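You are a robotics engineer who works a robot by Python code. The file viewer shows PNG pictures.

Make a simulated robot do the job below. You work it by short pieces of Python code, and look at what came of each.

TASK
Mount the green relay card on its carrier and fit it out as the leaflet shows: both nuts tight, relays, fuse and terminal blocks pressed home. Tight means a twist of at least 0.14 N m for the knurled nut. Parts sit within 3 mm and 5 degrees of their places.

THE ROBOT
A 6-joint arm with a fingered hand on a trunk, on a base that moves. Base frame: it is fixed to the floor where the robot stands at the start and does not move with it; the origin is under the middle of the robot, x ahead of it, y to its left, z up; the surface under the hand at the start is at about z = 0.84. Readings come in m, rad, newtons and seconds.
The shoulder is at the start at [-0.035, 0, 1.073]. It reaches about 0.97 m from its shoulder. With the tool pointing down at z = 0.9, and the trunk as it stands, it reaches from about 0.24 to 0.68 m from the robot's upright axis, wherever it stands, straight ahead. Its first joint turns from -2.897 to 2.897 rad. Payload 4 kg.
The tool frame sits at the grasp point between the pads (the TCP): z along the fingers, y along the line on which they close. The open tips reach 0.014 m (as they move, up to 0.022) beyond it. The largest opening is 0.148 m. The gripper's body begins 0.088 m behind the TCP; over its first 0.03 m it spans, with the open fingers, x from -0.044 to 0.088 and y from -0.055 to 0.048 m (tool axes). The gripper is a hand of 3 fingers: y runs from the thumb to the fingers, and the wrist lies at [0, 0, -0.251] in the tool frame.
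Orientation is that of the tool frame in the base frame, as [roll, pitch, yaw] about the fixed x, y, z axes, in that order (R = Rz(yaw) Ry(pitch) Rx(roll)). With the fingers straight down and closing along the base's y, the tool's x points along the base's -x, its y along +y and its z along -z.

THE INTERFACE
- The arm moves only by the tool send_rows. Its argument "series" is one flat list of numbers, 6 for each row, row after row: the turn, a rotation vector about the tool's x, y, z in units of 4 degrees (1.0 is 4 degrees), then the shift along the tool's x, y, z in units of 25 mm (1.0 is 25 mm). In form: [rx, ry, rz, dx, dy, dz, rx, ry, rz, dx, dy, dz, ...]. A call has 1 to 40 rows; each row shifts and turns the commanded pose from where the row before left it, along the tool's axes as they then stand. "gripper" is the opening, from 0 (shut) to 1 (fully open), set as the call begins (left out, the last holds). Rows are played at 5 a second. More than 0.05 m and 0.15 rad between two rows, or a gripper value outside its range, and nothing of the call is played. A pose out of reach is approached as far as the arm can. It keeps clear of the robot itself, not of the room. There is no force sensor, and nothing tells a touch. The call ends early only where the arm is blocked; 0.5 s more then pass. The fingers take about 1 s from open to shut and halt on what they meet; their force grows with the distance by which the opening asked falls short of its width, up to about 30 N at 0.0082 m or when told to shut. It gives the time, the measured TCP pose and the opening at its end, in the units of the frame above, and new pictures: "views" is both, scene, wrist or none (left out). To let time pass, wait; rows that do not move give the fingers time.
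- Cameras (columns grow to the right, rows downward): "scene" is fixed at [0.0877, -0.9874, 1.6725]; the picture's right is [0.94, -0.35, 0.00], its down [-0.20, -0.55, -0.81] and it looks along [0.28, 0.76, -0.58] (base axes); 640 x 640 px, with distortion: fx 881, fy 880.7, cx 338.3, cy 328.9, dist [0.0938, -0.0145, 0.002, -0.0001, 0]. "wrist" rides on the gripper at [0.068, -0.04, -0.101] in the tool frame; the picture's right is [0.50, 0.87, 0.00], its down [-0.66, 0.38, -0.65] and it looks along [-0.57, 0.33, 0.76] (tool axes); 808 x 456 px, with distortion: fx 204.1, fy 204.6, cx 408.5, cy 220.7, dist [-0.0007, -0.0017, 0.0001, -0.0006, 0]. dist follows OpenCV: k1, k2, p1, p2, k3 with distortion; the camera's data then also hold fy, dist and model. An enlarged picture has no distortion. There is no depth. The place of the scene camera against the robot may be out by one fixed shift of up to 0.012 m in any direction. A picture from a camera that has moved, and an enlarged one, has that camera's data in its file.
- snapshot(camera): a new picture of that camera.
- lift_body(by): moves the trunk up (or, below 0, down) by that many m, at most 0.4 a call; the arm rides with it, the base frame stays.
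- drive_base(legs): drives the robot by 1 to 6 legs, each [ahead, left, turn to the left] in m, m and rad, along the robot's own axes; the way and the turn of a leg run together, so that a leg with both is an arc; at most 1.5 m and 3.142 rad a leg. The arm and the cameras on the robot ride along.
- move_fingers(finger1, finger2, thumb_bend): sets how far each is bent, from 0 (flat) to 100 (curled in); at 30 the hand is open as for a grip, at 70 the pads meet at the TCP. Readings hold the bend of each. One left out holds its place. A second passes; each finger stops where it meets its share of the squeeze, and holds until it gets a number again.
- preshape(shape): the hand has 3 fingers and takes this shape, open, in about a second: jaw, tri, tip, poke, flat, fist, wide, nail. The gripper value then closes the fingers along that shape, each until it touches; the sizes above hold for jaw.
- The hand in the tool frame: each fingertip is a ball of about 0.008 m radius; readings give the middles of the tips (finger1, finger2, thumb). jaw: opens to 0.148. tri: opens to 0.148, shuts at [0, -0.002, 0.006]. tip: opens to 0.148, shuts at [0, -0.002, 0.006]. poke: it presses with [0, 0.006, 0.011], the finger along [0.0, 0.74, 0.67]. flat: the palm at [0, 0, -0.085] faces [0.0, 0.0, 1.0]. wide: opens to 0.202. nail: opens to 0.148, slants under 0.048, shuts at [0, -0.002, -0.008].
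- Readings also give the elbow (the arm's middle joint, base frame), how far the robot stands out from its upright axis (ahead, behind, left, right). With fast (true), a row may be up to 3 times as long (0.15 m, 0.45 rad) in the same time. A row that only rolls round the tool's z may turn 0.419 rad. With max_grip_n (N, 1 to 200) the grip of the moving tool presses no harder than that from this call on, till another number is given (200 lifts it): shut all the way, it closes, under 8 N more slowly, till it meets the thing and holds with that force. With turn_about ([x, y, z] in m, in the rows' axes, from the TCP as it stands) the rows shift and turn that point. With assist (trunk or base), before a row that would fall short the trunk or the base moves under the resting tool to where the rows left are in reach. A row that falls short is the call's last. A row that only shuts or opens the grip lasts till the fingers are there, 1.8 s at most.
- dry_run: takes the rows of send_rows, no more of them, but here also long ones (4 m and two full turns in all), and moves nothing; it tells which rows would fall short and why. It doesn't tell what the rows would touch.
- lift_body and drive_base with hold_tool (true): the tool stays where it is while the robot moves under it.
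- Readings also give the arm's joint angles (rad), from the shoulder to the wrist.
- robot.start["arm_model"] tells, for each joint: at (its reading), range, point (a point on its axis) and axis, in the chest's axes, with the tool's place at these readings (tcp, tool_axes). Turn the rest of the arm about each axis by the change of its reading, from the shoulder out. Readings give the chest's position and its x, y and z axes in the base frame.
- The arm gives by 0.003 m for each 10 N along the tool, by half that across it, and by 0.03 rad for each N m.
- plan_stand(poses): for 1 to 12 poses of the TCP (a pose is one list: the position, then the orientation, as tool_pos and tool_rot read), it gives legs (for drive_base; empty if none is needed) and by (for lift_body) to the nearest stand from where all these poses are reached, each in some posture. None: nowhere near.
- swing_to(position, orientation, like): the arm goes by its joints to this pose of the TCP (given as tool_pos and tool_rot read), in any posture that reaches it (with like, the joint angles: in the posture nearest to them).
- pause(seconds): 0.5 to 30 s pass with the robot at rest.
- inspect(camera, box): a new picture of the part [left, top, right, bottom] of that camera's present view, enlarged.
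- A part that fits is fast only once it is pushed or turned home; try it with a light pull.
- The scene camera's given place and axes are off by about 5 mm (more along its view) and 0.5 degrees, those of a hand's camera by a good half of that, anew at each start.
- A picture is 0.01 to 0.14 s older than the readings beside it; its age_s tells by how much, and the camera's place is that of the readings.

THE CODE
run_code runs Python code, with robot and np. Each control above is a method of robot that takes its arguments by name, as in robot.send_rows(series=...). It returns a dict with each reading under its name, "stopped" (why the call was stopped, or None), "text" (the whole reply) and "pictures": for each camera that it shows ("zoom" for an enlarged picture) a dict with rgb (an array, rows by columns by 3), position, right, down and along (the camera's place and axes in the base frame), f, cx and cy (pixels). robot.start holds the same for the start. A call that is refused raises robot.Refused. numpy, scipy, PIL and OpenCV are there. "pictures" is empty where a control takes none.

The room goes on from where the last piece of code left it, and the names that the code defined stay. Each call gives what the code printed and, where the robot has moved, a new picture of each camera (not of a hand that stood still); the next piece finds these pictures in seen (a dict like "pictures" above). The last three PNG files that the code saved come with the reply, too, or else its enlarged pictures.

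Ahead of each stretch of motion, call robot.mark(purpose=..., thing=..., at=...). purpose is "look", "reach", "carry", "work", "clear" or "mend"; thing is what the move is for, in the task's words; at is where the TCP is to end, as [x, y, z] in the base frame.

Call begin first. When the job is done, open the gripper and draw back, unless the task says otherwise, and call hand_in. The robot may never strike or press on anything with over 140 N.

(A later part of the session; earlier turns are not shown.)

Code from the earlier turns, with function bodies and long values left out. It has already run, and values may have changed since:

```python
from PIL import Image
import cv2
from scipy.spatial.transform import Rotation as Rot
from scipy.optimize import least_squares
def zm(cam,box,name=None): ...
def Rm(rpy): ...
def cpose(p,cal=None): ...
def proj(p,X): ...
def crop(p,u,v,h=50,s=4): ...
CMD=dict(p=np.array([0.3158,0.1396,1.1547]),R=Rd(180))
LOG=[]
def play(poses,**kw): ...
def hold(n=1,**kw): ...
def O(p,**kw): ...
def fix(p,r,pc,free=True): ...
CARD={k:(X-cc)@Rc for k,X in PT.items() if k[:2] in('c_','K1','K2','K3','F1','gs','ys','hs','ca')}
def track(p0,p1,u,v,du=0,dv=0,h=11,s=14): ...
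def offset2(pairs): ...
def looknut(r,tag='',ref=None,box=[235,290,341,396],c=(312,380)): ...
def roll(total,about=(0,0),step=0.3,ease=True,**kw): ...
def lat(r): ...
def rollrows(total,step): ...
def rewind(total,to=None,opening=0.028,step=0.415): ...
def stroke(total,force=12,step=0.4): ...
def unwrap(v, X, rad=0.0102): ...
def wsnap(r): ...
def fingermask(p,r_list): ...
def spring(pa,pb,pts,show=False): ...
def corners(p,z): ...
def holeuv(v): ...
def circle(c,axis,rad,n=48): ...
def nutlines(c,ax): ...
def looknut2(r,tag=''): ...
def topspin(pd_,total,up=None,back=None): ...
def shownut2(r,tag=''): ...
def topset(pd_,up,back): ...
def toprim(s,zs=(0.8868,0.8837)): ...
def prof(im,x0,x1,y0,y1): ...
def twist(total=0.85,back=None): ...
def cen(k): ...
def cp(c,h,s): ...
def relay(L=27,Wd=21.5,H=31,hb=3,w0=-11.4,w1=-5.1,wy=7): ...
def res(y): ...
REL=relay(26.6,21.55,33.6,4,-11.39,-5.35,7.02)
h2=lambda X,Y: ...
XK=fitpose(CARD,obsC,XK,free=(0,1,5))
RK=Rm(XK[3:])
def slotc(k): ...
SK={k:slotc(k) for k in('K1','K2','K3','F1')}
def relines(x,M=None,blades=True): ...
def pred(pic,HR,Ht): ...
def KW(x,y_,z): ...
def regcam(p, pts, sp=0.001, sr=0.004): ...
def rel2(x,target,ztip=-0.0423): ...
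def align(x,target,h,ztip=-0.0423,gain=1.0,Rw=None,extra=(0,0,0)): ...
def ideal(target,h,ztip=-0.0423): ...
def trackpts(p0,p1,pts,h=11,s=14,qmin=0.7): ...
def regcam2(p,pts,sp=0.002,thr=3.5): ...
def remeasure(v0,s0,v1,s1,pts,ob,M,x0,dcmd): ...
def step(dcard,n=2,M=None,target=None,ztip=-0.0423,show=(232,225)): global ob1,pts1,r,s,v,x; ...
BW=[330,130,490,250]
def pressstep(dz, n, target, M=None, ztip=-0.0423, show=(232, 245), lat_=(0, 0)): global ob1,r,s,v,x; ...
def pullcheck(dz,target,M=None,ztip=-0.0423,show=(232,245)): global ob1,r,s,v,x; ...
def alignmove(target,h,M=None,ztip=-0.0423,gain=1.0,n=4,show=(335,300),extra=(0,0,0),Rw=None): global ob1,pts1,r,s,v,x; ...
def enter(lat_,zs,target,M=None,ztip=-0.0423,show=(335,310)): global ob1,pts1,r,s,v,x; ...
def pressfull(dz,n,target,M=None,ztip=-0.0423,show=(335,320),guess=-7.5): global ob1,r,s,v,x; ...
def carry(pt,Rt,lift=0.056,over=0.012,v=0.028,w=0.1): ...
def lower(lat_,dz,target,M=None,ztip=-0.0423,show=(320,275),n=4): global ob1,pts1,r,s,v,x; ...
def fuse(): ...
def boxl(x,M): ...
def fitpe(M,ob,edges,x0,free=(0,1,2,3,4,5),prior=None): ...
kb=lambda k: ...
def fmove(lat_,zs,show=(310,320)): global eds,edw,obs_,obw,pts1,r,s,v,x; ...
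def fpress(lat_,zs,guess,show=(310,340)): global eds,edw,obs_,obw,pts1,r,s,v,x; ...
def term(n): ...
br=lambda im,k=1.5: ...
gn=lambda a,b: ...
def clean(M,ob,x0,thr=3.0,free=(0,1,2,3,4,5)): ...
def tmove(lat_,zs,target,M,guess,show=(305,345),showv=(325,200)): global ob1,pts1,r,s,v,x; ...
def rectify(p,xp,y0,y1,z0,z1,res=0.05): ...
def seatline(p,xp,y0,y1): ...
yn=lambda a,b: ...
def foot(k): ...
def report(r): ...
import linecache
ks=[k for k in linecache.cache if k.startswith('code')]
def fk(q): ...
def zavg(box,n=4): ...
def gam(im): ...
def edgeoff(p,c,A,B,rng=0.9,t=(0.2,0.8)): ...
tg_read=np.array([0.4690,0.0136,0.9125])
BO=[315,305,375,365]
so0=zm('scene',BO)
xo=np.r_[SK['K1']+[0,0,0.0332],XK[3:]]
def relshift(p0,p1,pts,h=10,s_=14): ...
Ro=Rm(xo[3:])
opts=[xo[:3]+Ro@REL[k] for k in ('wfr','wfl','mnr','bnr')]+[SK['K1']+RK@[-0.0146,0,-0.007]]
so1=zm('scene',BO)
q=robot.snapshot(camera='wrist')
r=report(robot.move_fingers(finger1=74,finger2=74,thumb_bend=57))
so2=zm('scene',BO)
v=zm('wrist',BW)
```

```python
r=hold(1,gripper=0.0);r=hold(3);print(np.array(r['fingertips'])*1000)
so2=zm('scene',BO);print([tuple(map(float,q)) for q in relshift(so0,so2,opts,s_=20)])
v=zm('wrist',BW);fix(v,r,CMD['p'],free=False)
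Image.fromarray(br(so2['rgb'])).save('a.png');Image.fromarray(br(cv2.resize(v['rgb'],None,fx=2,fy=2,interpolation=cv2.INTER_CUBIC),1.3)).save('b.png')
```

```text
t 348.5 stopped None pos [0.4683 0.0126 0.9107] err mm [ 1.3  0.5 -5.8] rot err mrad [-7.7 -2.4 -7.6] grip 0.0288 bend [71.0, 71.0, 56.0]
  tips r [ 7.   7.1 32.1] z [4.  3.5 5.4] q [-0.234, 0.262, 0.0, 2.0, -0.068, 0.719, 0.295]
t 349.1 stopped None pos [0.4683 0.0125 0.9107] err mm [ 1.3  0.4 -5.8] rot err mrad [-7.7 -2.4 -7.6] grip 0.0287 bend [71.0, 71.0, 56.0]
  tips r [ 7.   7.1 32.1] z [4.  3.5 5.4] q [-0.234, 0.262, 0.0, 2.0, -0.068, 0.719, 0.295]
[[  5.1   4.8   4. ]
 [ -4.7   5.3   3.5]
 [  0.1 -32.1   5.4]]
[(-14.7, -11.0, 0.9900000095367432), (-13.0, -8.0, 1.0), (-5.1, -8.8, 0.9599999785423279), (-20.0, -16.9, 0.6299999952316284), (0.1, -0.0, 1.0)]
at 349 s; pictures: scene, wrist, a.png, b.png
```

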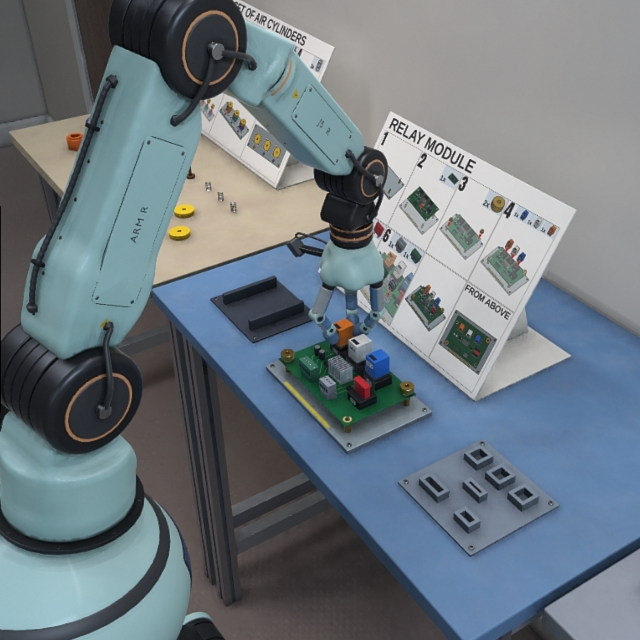

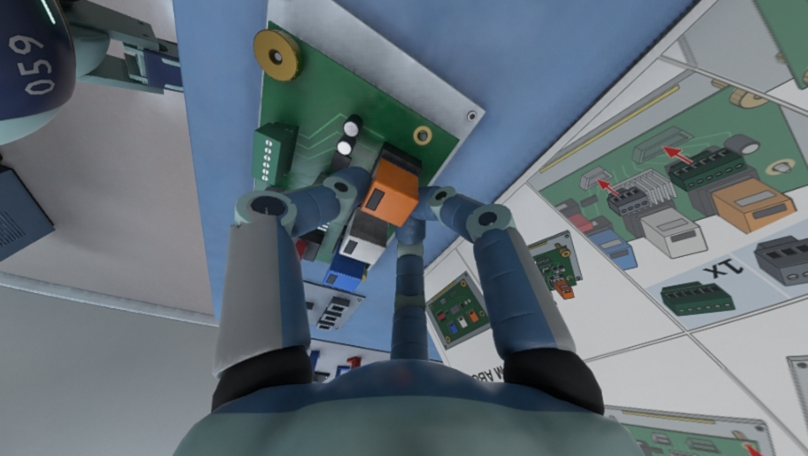

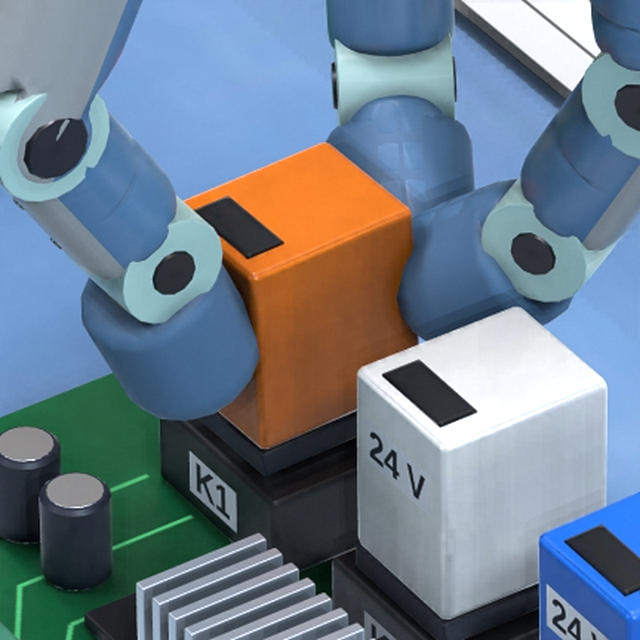

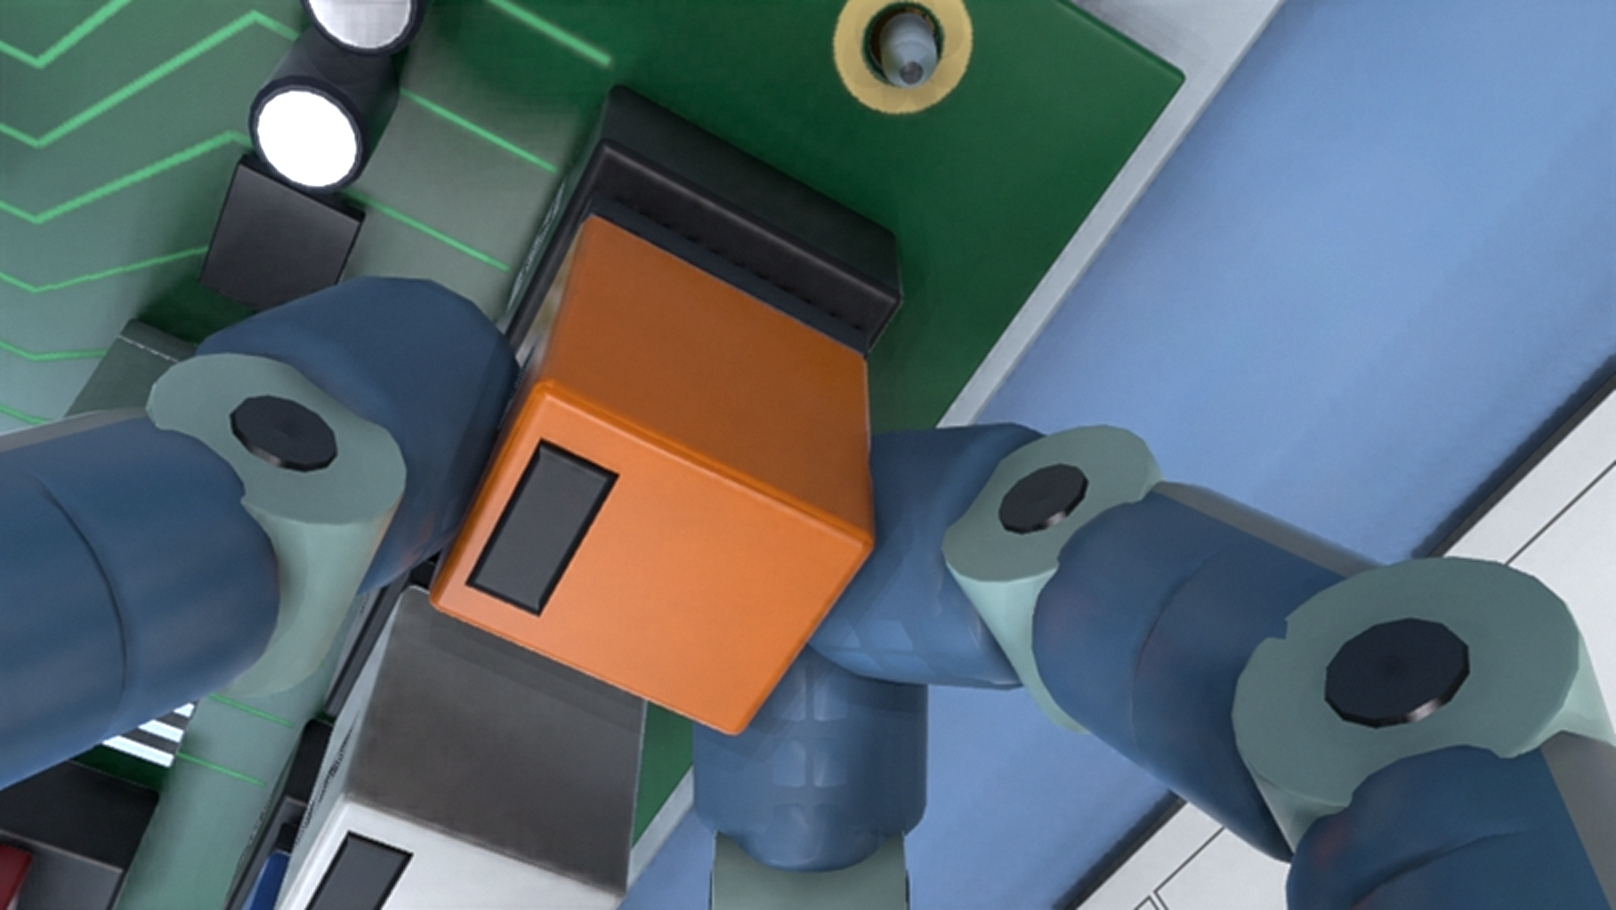

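```python
robot.mark(purpose='mend',thing='orange relay',at=(tg_read+[0,0,0.02]).tolist())
p0=CMD['p'].copy()
r=play([(p0+[0,0,z/1000],CMD['R']) for z in (2,5,10,15,19,20)]);print(np.array(r['fingertips'])*1000)
BK=[305,295,411,401]
v=zm('wrist',BW);fix(v,r,CMD['p'],free=False);s=zm('scene',BK)
Image.fromarray(br(crop(s,232,190,140,4),1.4)).save('a.png');Image.fromarray(br(cv2.resize(v['rgb'],None,fx=2,fy=2,interpolation=cv2.INTER_CUBIC),1.3)).save('b.png')
```

```text
t 351.2 stopped None pos [0.4683 0.0111 0.9321] err mm [ 1.3 -1.  -4.4] rot err mrad [-7.7 -2.4 -7.6] grip 0.0282 bend [71.0, 71.0, 56.0]
  tips r [ 7.   7.1 32.1] z [4.  3.5 5.4] q [-0.234, 0.227, 0.0, 1.983, -0.065, 0.771, 0.29]
[[  5.1   4.8   4. ]
 [ -4.7   5.3   3.5]
 [  0.1 -32.1   5.4]]
at 351 s; pictures: scene, wrist, a.png, b.png
```

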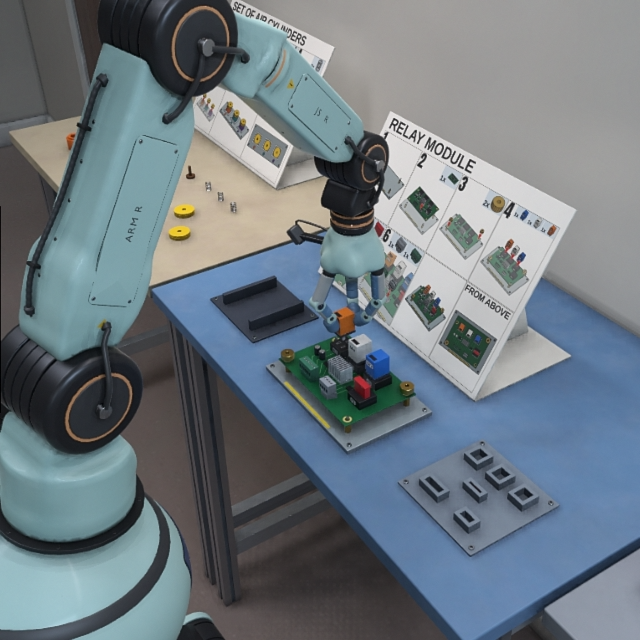

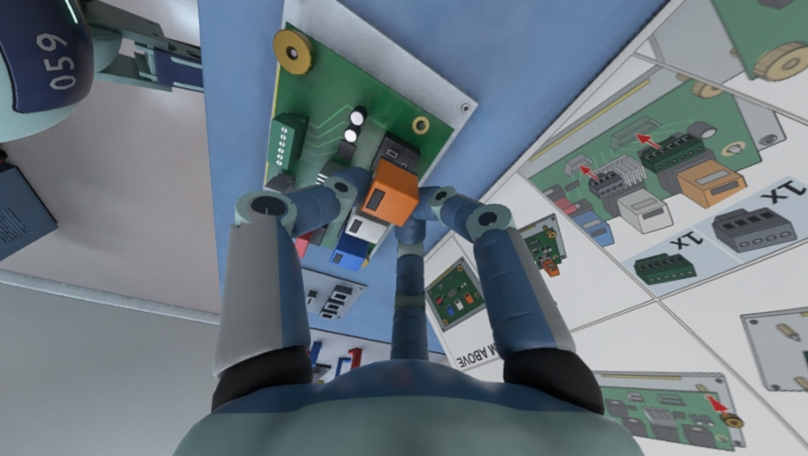

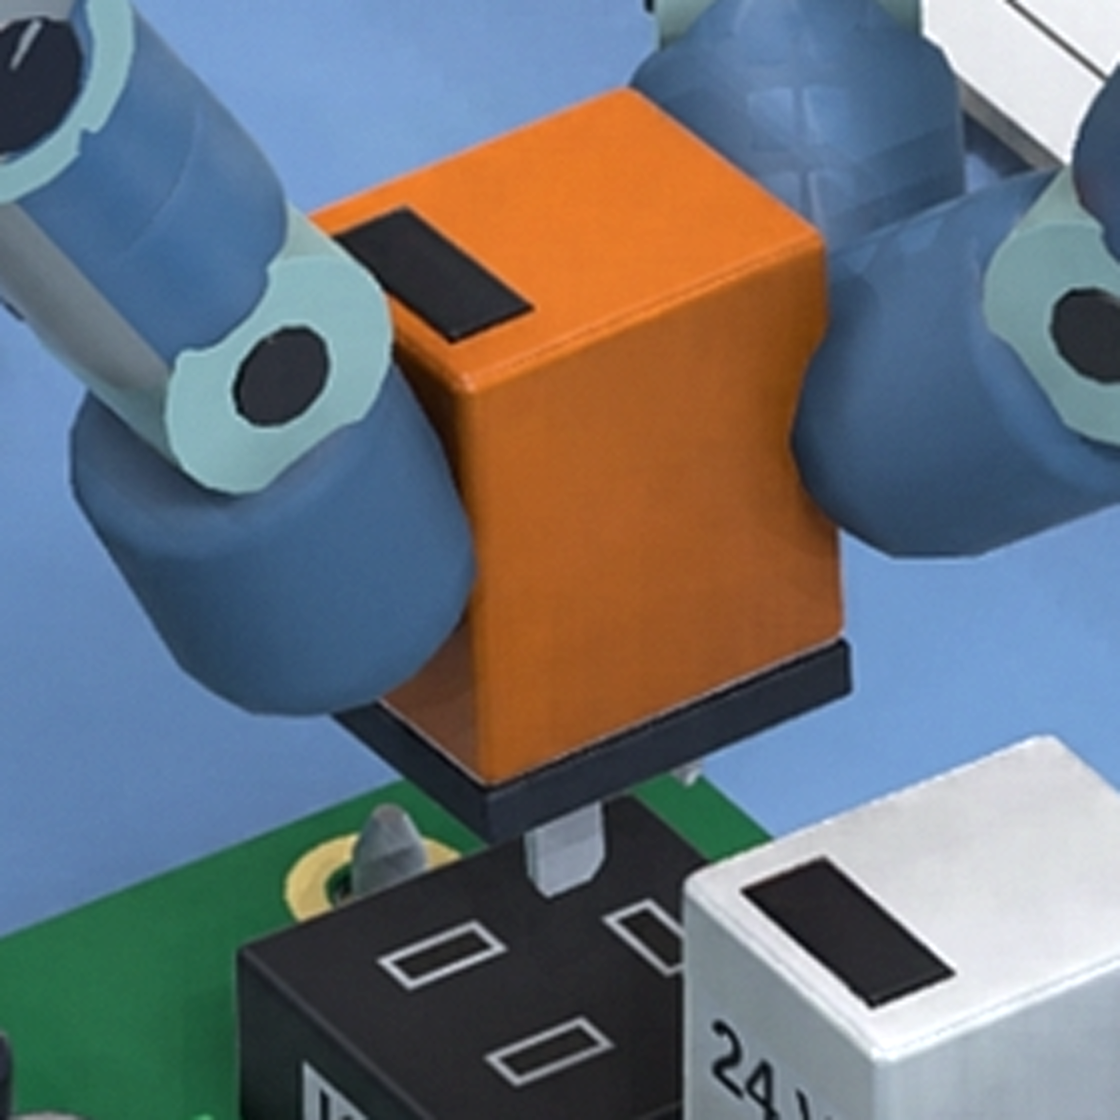

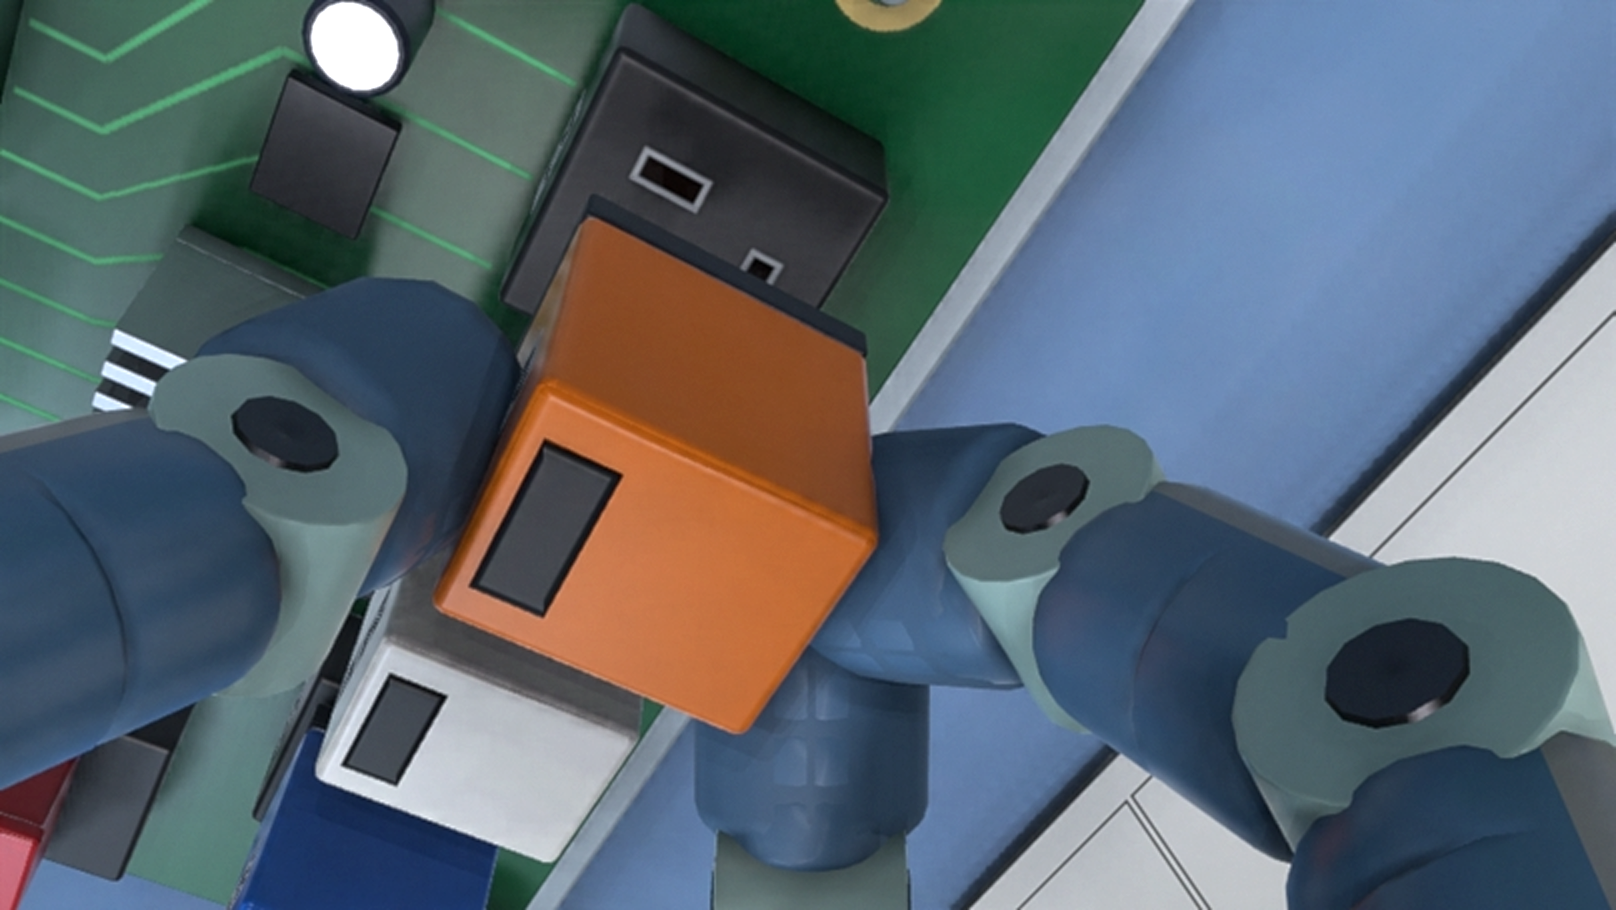

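```python
k1=SK['K1'];k2=SK['K2'];kw=lambda k:k2+[0,0,0.0333]+RK@REL[k]
pts=[(k1+RK@[-0.005,0.00615,0],*h2(670.5,179)),(k1+RK@[-0.0146,0.0146,-0.0008],*h2(621,47)),(k1+RK@[0.0146,0.0146,-0.0008],*h2(887,196)),(k1+RK@[-0.0146,-0.0146,-0.0008],*h2(501,302)),
 (kw('wnl'),*h2(390,675)),(kw('wfl'),*h2(446,696)),(kw('wfr'),*h2(398,785)),(kw('wnr'),*h2(342,765)),(XK[:3]+RK@CARD['cap2'],*h2(355,44))]
pts1=regcam2(v,pts,sp=0.002)
fs=cp((232,190),140,4)
ob=O(s,wfl=fs(409,207),wfr=fs(533,309),wnr=fs(453,342),fl=fs(628,84),fr=fs(827,240),nr=fs(466,386),bnr=fs(492,840),bfr=fs(851,690),mnr=fs(490,788),mfr=fs(848,637))\
 +O(v,wnl=h2(547,440),wfl=h2(622,475),wfr=h2(544,617),wnr=h2(470,586),nl=h2(548,383),fl=h2(879,540),fr=h2(741,736),nr=h2(433,606),mnl=h2(590,217),mfl=h2(865,355),bfl=h2(866,334))
x,ob1=clean(REL,ob,np.r_[k1+[0,0,0.054],XK[3:]])
tip,Rx=rel2(x,k1)
print(proj(s,x[:3]+Rx@REL['tb']),fs(568,890))
for p,k,u,w in ob: print('v' if p is v else 's',k,(proj(p,x[:3]+Rx@REL[k])[0]-(u,w)).round(1),end='; ')
```

```text
cam shift mm [-0.5   0.56 -1.39] mrad [-0.2  2.8  1.4] res [ 0.1 -0.2 -1.1  0.6  0.5  0.8 -1.5 -0.6 -0.2 -1.   1.6  0.2  0.6  0.5 -0.1  0.   0.  -0.5]
n 15 scene 10 rms 1.37
tip off (card axes) mm [ 0.8  -0.91 12.97] top off [ 0.13  1.27 55.21] rot deg [-2.96 -0.87  1.22]
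[[233.6608 270.5336]] (233.625, 272.125)
s wfl [-1.   0.7]; s wfr [ 0.8 -0.2]; s wnr [0.  0.1]; s fl [-1.  -0.3]; s fr [-0.1 -2.1]; s nr [-1.  -0.8]; s bnr [-0.2  1.9]; s bfr [-0.2  1. ]; s mnr [-0.5  1.2]; s mfr [-0.1  0.7]; v wnl [1.9 0.6]; v wfl [4.7 1. ]; v wfr [4.5 2.5]; v wnr [3.3 2.5]; v nl [-0.8  0.5]; v fl [5.3 0.4]; v fr [5.8 3.5]; v nr [0.8 5.2]; v mnl [-1.1 -0.5]; v mfl [2.2 0.3]; v bfl [0.6 0.7];
at 351 s; pictures: none, as the robot has not moved
```

```python
def joint(v,pts,M,ob,x0,sp=0.002,sr=0.005):
    R0,o0=cpose(v)
    def setp(d):
        C=Rot.from_rotvec(d[3:]).as_matrix()@R0;v['position']=o0+d[:3];v['right'],v['down'],v['along']=C.T
    def res(y):
        setp(y[6:]);R=Rm(y[3:6])
        return np.r_[np.concatenate([proj(v,X)[0]-(u,w) for X,u,w in pts]),np.concatenate([proj(p,y[:3]+R@M[k])[0]-(u,w) for p,k,u,w in ob]),y[6:9]/sp,y[9:]/sr]
    s_=least_squares(res,np.r_[x0,np.zeros(6)],x_scale=1e-3,loss='soft_l1',f_scale=2);f=res(s_.x)
    print('cam',(s_.x[6:]*1000).round(2),'res',f[:-6].round(1));return s_.x[:6]
ob=ob+O(s,tb=fs(568,890))
x=joint(v,pts,REL,ob,x);ob1=ob;pts1=pts
tip,Rx=rel2(x,k1)
```

```text
cam [ 0.29  0.43  0.85 -1.68 10.32  0.43] res [-0.6  0.1 -1.9  1.3 -0.7  1.  -1.3 -0.5 -0.4 -2.3  1.2 -1.1  0.5 -0.8  0.1 -1.3  0.3  0.5 -0.4  0.7  0.9  0.4 -0.   0.8  0.  -0.5  0.3 -1.2 -1.2
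  0.1 -0.7  1.9 -0.1  1.1 -1.   1.3  0.   0.8 -0.8 -0.9  1.6 -0.2  1.5  0.2  0.6 -0.2 -3.3 -0.8  1.3  0.5  1.8  2.1 -1.7  2.1 -0.9 -1.5  1.3  0.6
 -0.   0.9 -0.2 -2. ]
tip off (card axes) mm [ 0.97 -0.67 12.96] top off [ 0.12  1.08 55.22] rot deg [-2.38 -1.13  0.67]
at 351 s; pictures: none, as the robot has not moved
```

```python
robot.mark(purpose='mend',thing='orange relay',at=(tg_read+[0,0,0.010]).tolist())
alignmove(k1,0.002,n=5,show=(232,230))
Image.fromarray(br(crop(s,232,230,125,4),1.4)).save('a.png');Image.fromarray(br(cv2.resize(v['rgb'],None,fx=2,fy=2,interpolation=cv2.INTER_CUBIC),1.3)).save('b.png')
```

```text
t 352.4 stopped None pos [0.4696 0.0112 0.9195] err mm [ 2.6  0.2 -5.7] rot err mrad [-2.2 -1.6 -6.5] grip 0.0282 bend [71.0, 71.0, 56.0]
  tips r [ 7.   7.1 32.1] z [4.  3.5 5.4] q [-0.204, 0.251, 0.0, 1.983, 0.014, 0.752, 0.213]
cam shift mm [ 0.16  0.27 -3.32] mrad [0.7 3.9 4.3] res [-1.   1.   0.8  1.4 -0.4 -1.   1.7 -0.   0.9  0.2  0.2 -0.2 -3.8 -1.3]
cam shift mm [ 0.07  0.21 -3.68] mrad [0.2 1.3 3.5] res [-1.8  0.   0.5  0.4 -0.8 -0.9  1.4  0.   0.6  0.3 -0.2 -0. ]
6 20 22
pos [0.4555 0.0133 0.9291] deg [ 0.37 -0.29 13.  ] rms 1.82 max 7.7
tip off (card axes) mm [0.76 1.08 1.7 ] top off [ 0.55  0.81 44.  ] rot deg [ 0.37 -0.29  0.29]
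at 352 s; pictures: scene, wrist, a.png, b.png
```

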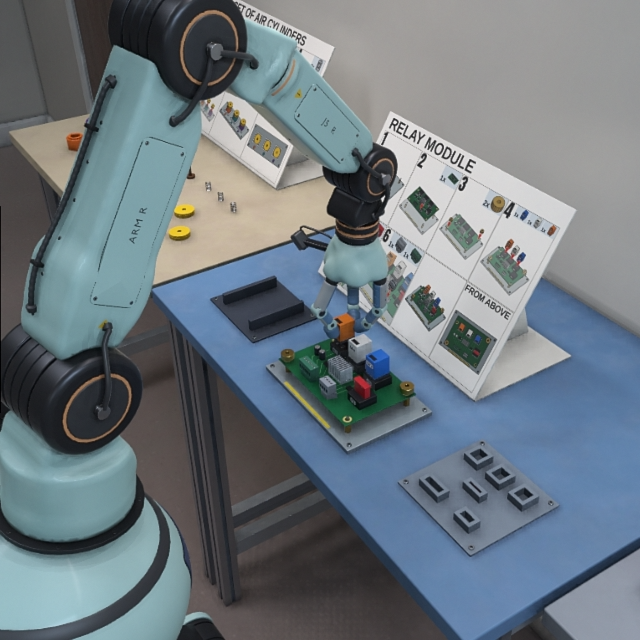

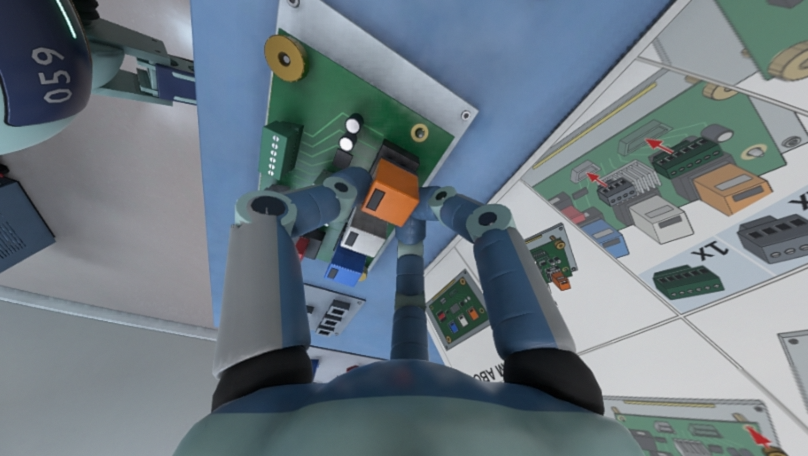

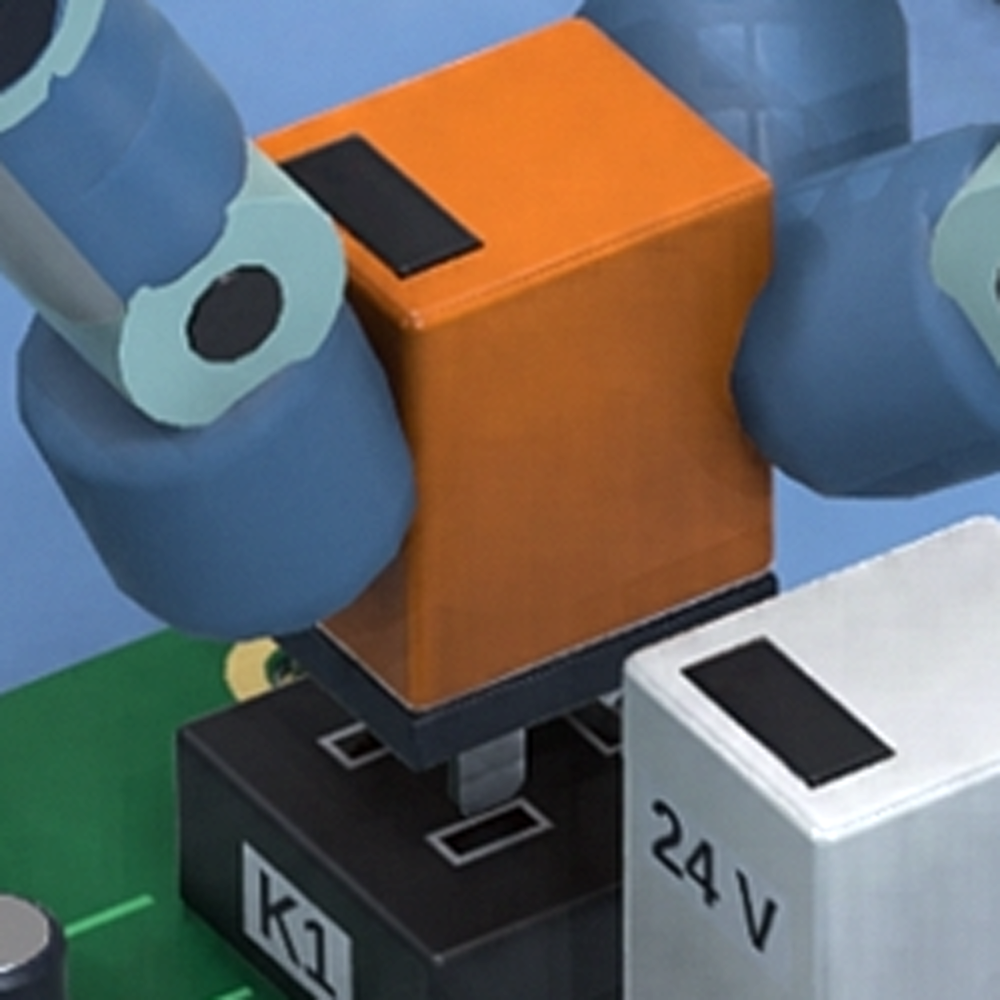

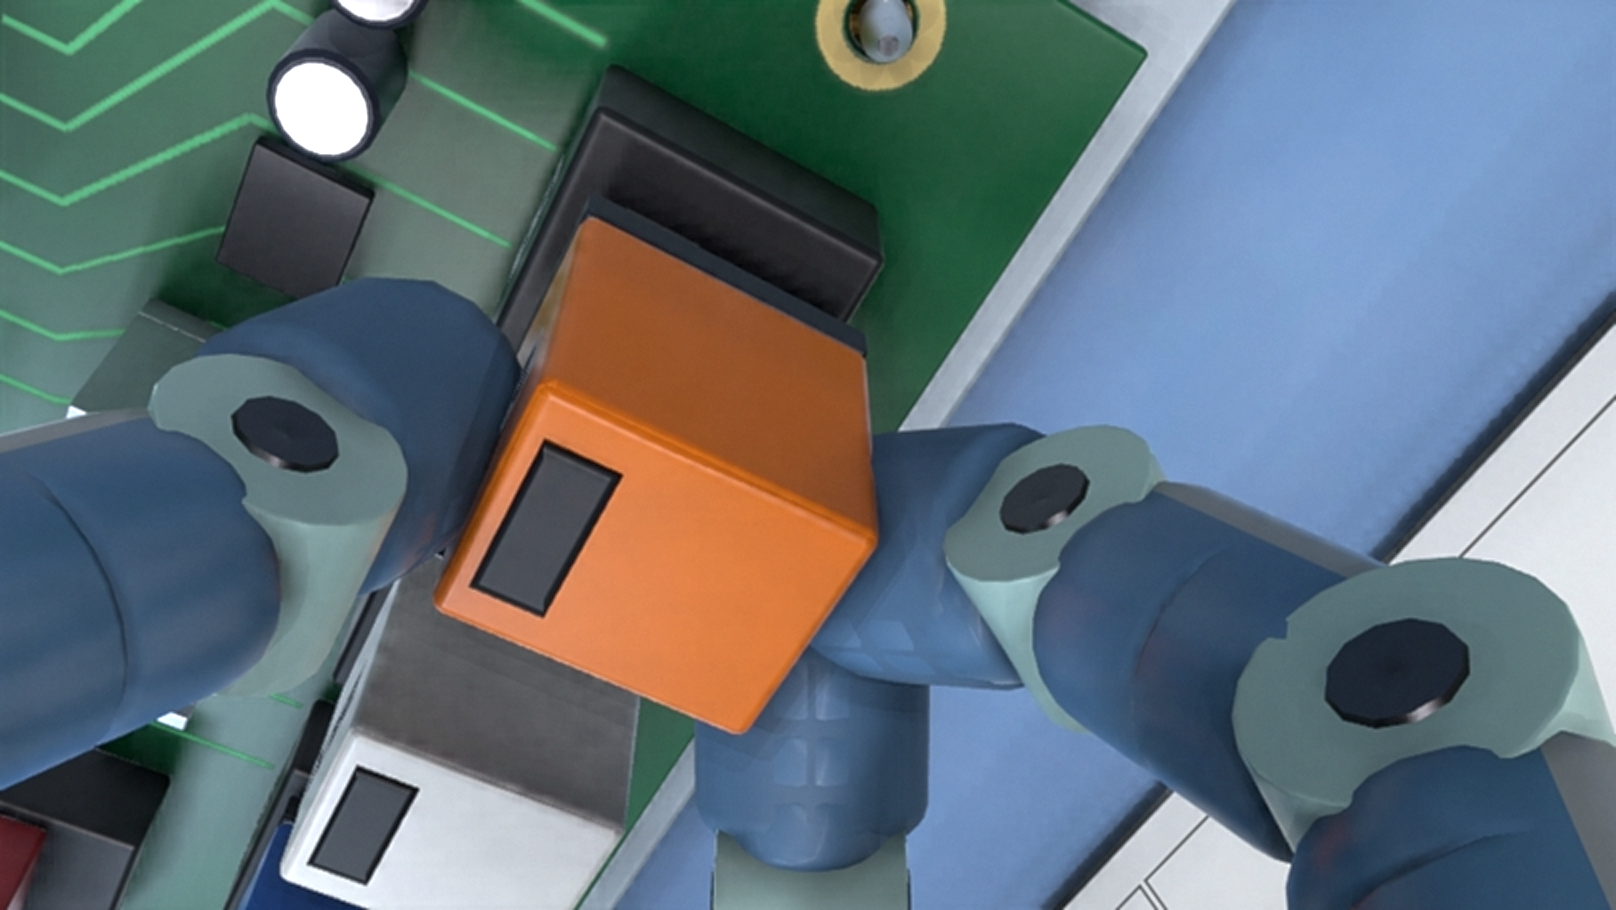

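```python
robot.mark(purpose='mend',thing='orange relay',at=(tg_read+[0,0,0.003]).tolist())
enter((-0.8,-1.0),(0,-0.7,-2.0,-3.5,-5.0,-5.0),k1,show=(232,245))
Image.fromarray(br(crop(s,232,245,125,4),1.4)).save('a.png');print(CMD['p'],fk(r['joint angles']))
```

```text
t 353.7 stopped None pos [0.4687 0.0102 0.9158] err mm [ 2.3  0.3 -4.4] rot err mrad [-2.2 -1.6 -6.5] grip 0.0282 bend [71.0, 71.0, 56.0]
  tips r [ 7.   7.1 32.1] z [4.  3.5 5.4] q [-0.202, 0.255, 0.0, 1.99, 0.012, 0.74, 0.211]
cam shift mm [-1.04  0.45 -0.75] mrad [0.1 1.2 2.4] res [-1.7  0.   0.7  0.3 -0.9 -0.8  1.3  0.1  0.5  0.3 -0.2 -0. ]
6 18 20
pos [0.4549 0.012  0.9258] deg [ 0.63 -0.34 12.74] rms 3.62 max 19.4
tip off (card axes) mm [ 0.01  0.18 -1.55] top off [-0.24 -0.29 40.75] rot deg [ 0.63 -0.34  0.03]
[0.4664 0.0099 0.9202] [ 0.4842  0.0951 -0.081 ]
at 354 s; pictures: scene, wrist, a.png
```

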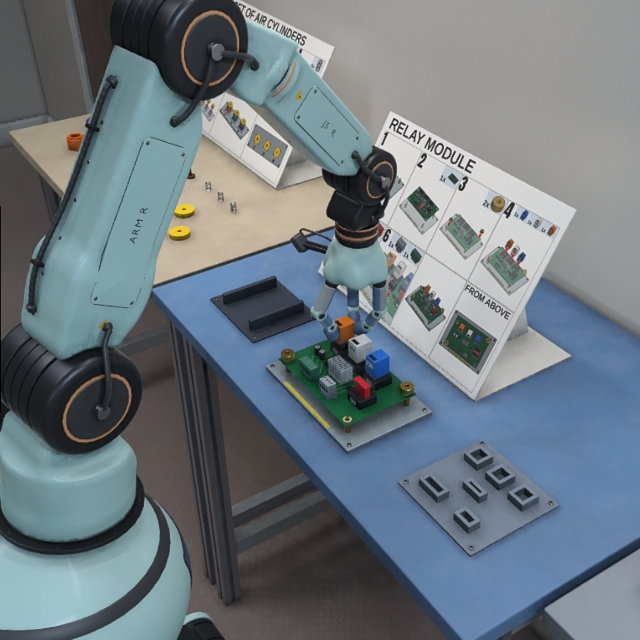

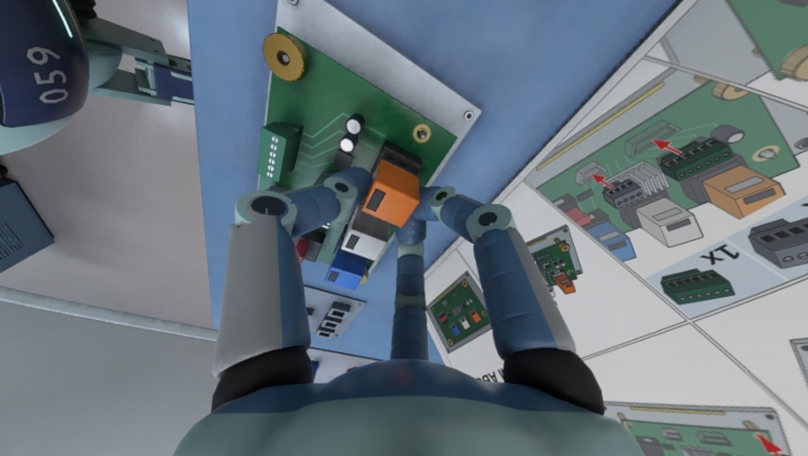

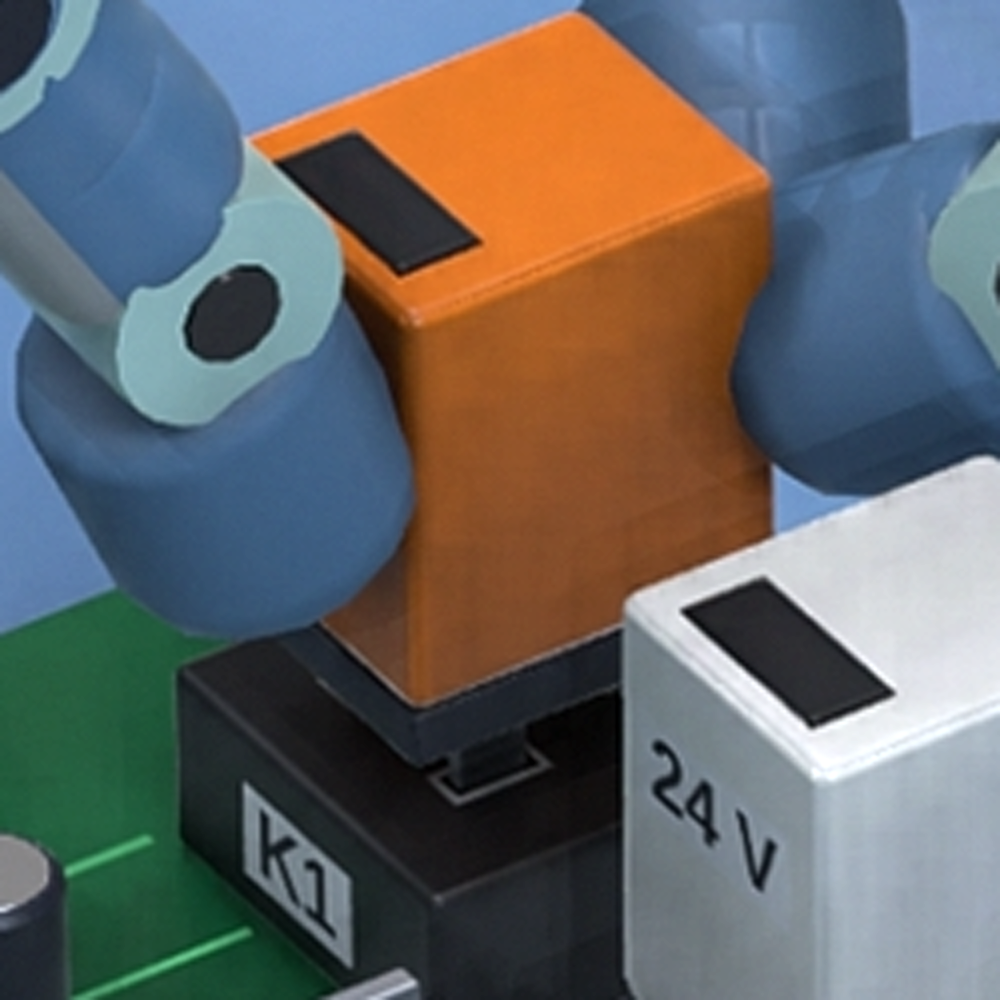

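```python
def dz_fk(rr,p): return (np.array([-0.1645,0,0.9864])@fk(rr['joint angles'])+1.078-p[2])*1000
print('baseline',[round(dz_fk(rr,p),1) for p,R_,rr in LOG[-9:]])
robot.mark(purpose='work',thing='orange relay',at=(tg_read+[0,0,-0.004]).tolist())
zneu=CMD['p'][2]-0.0058
pressfull(-17.0,10,k1,show=(232,270),guess=-7.5)
Image.fromarray(br(crop(s,232,270,125,4),1.4)).save('a.png');print(CMD['p'],zneu,dz_fk(r,CMD['p']))
so3=zm('scene',BO);print([tuple(map(float,q)) for q in relshift(so0,so3,opts,s_=16)])
```

```text
baseline [np.float64(-2.4), np.float64(-1.1), np.float64(-1.7), np.float64(-1.8), np.float64(-3.5), np.float64(-3.5), np.float64(-3.4), np.float64(-3.1), np.float64(-1.7)]
t 355.8 stopped None pos [0.4678 0.01   0.9078] err mm [1.4 0.1 4.6] rot err mrad [ 1.5  0.2 -4.4] grip 0.029 bend [71.0, 71.0, 56.0]
  tips r [ 7.   6.7 31.3] z [4.  3.8 3.4] q [-0.199, 0.274, 0.0, 1.993, 0.017, 0.719, 0.206]
pos [0.4549 0.012  0.9187] deg [ 0.63 -0.34 12.74] rms 1.55 max 3.6
7
tip off (card axes) mm [ 0.01  0.18 -8.7 ] top off [-0.24 -0.29 33.59] rot deg [ 0.63 -0.34  0.03]
[[  5.1   4.8   4. ]
 [ -4.5   4.9   3.8]
 [ -0.5 -31.3   3.4]] [0.0396, -0.1895, 1.0775]
[0.4664 0.0099 0.9032] 0.9143931383848596 6.00600706896337
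[(-1.3, 0.6, 0.9900000095367432), (0.2, 0.6, 1.0), (-1.7, 0.8, 0.9700000286102295), (-1.2, 1.2, 0.9300000071525574), (0.2, 0.5, 0.9800000190734863)]
at 356 s; pictures: scene, wrist, a.png
```

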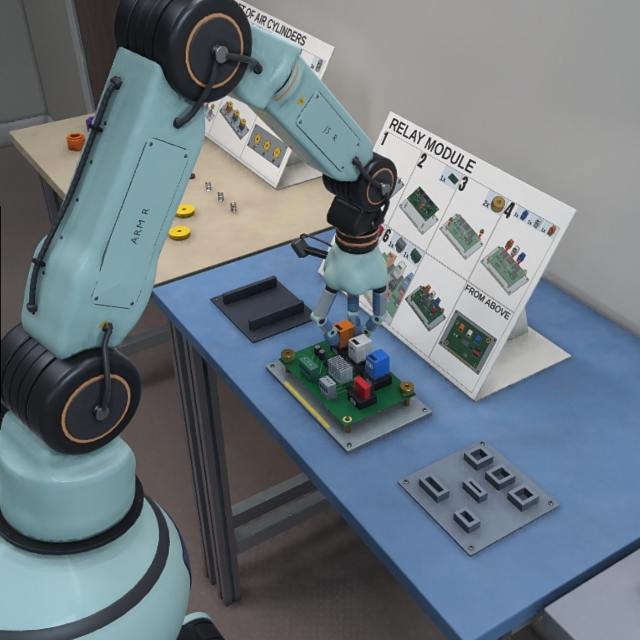

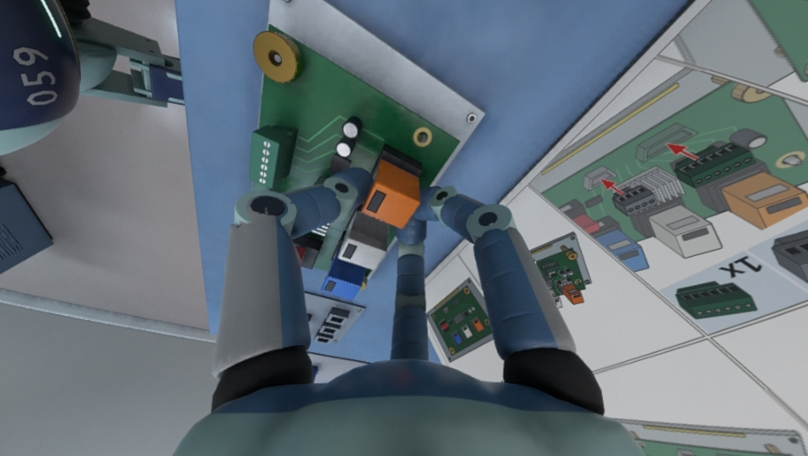

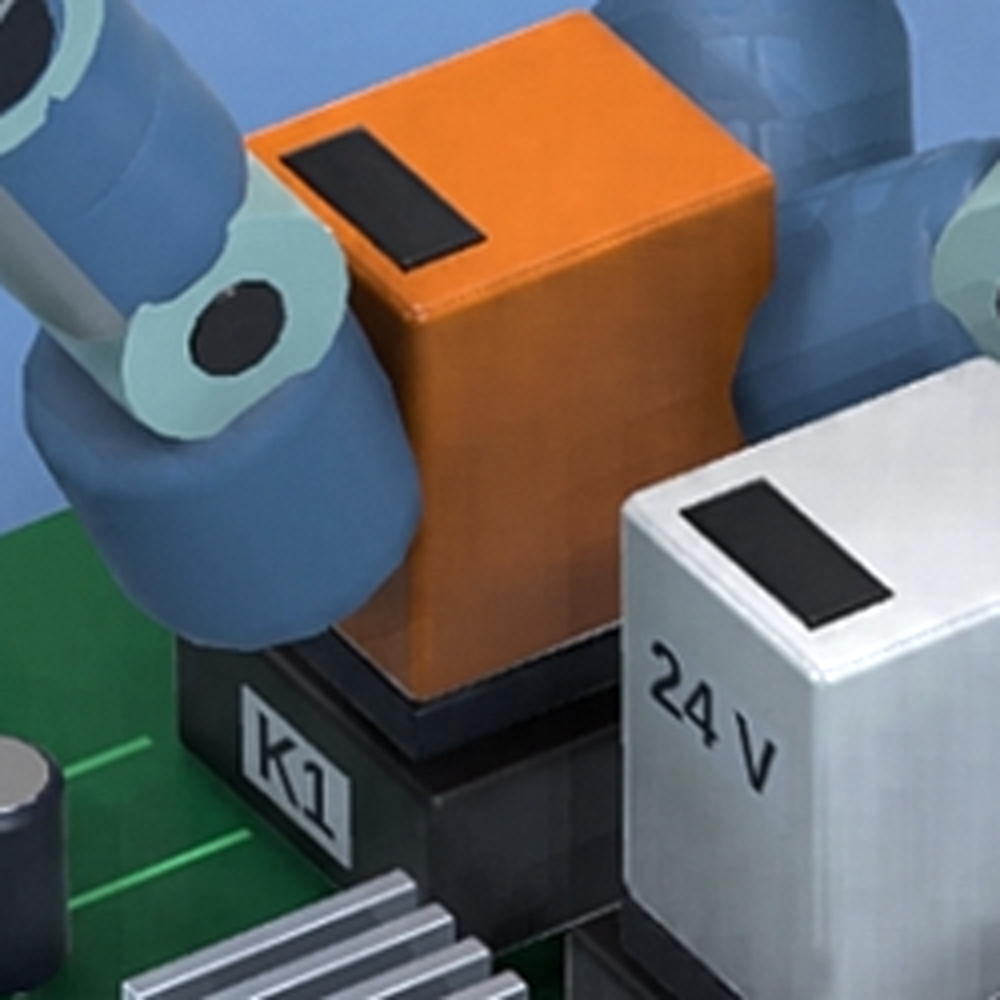

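```python
robot.mark(purpose='work',thing='orange relay',at=(tg_read+[0,0,-0.001]).tolist())
p0=CMD['p'].copy();d=0.9163-p0[2]
r=play([(p0+[0,0,d*u],CMD['R']) for u in (0.3,0.6,0.8,0.92,1,1)]);print(np.array(r['fingertips'])*1000,dz_fk(r,CMD['p']))
so4=zm('scene',BO);print([tuple(map(float,q)) for q in relshift(so3,so4,opts,s_=16)])
Image.fromarray(br(np.hstack([so3['rgb'],so4['rgb']]))).save('a.png')
```

```text
t 357.1 stopped None pos [0.4678 0.0094 0.9086] err mm [ 1.4 -0.5 -7.7] rot err mrad [ 0.1 -3.2 -7.6] grip 0.0284 bend [71.0, 71.0, 56.0]
  tips r [ 7.   6.7 31.3] z [4.  3.8 3.4] q [-0.201, 0.265, 0.0, 1.998, 0.014, 0.719, 0.209]
[[  5.1   4.8   4. ]
 [ -4.5   4.9   3.8]
 [ -0.5 -31.3   3.4]] -4.3557821513605655
[(-0.7, 0.3, 0.9900000095367432), (-0.6, 0.2, 1.0), (-0.2, 0.2, 0.9900000095367432), (-0.0, 0.2, 0.9700000286102295), (0.0, 0.0, 1.0)]
at 357 s; pictures: scene, wrist, a.png
```

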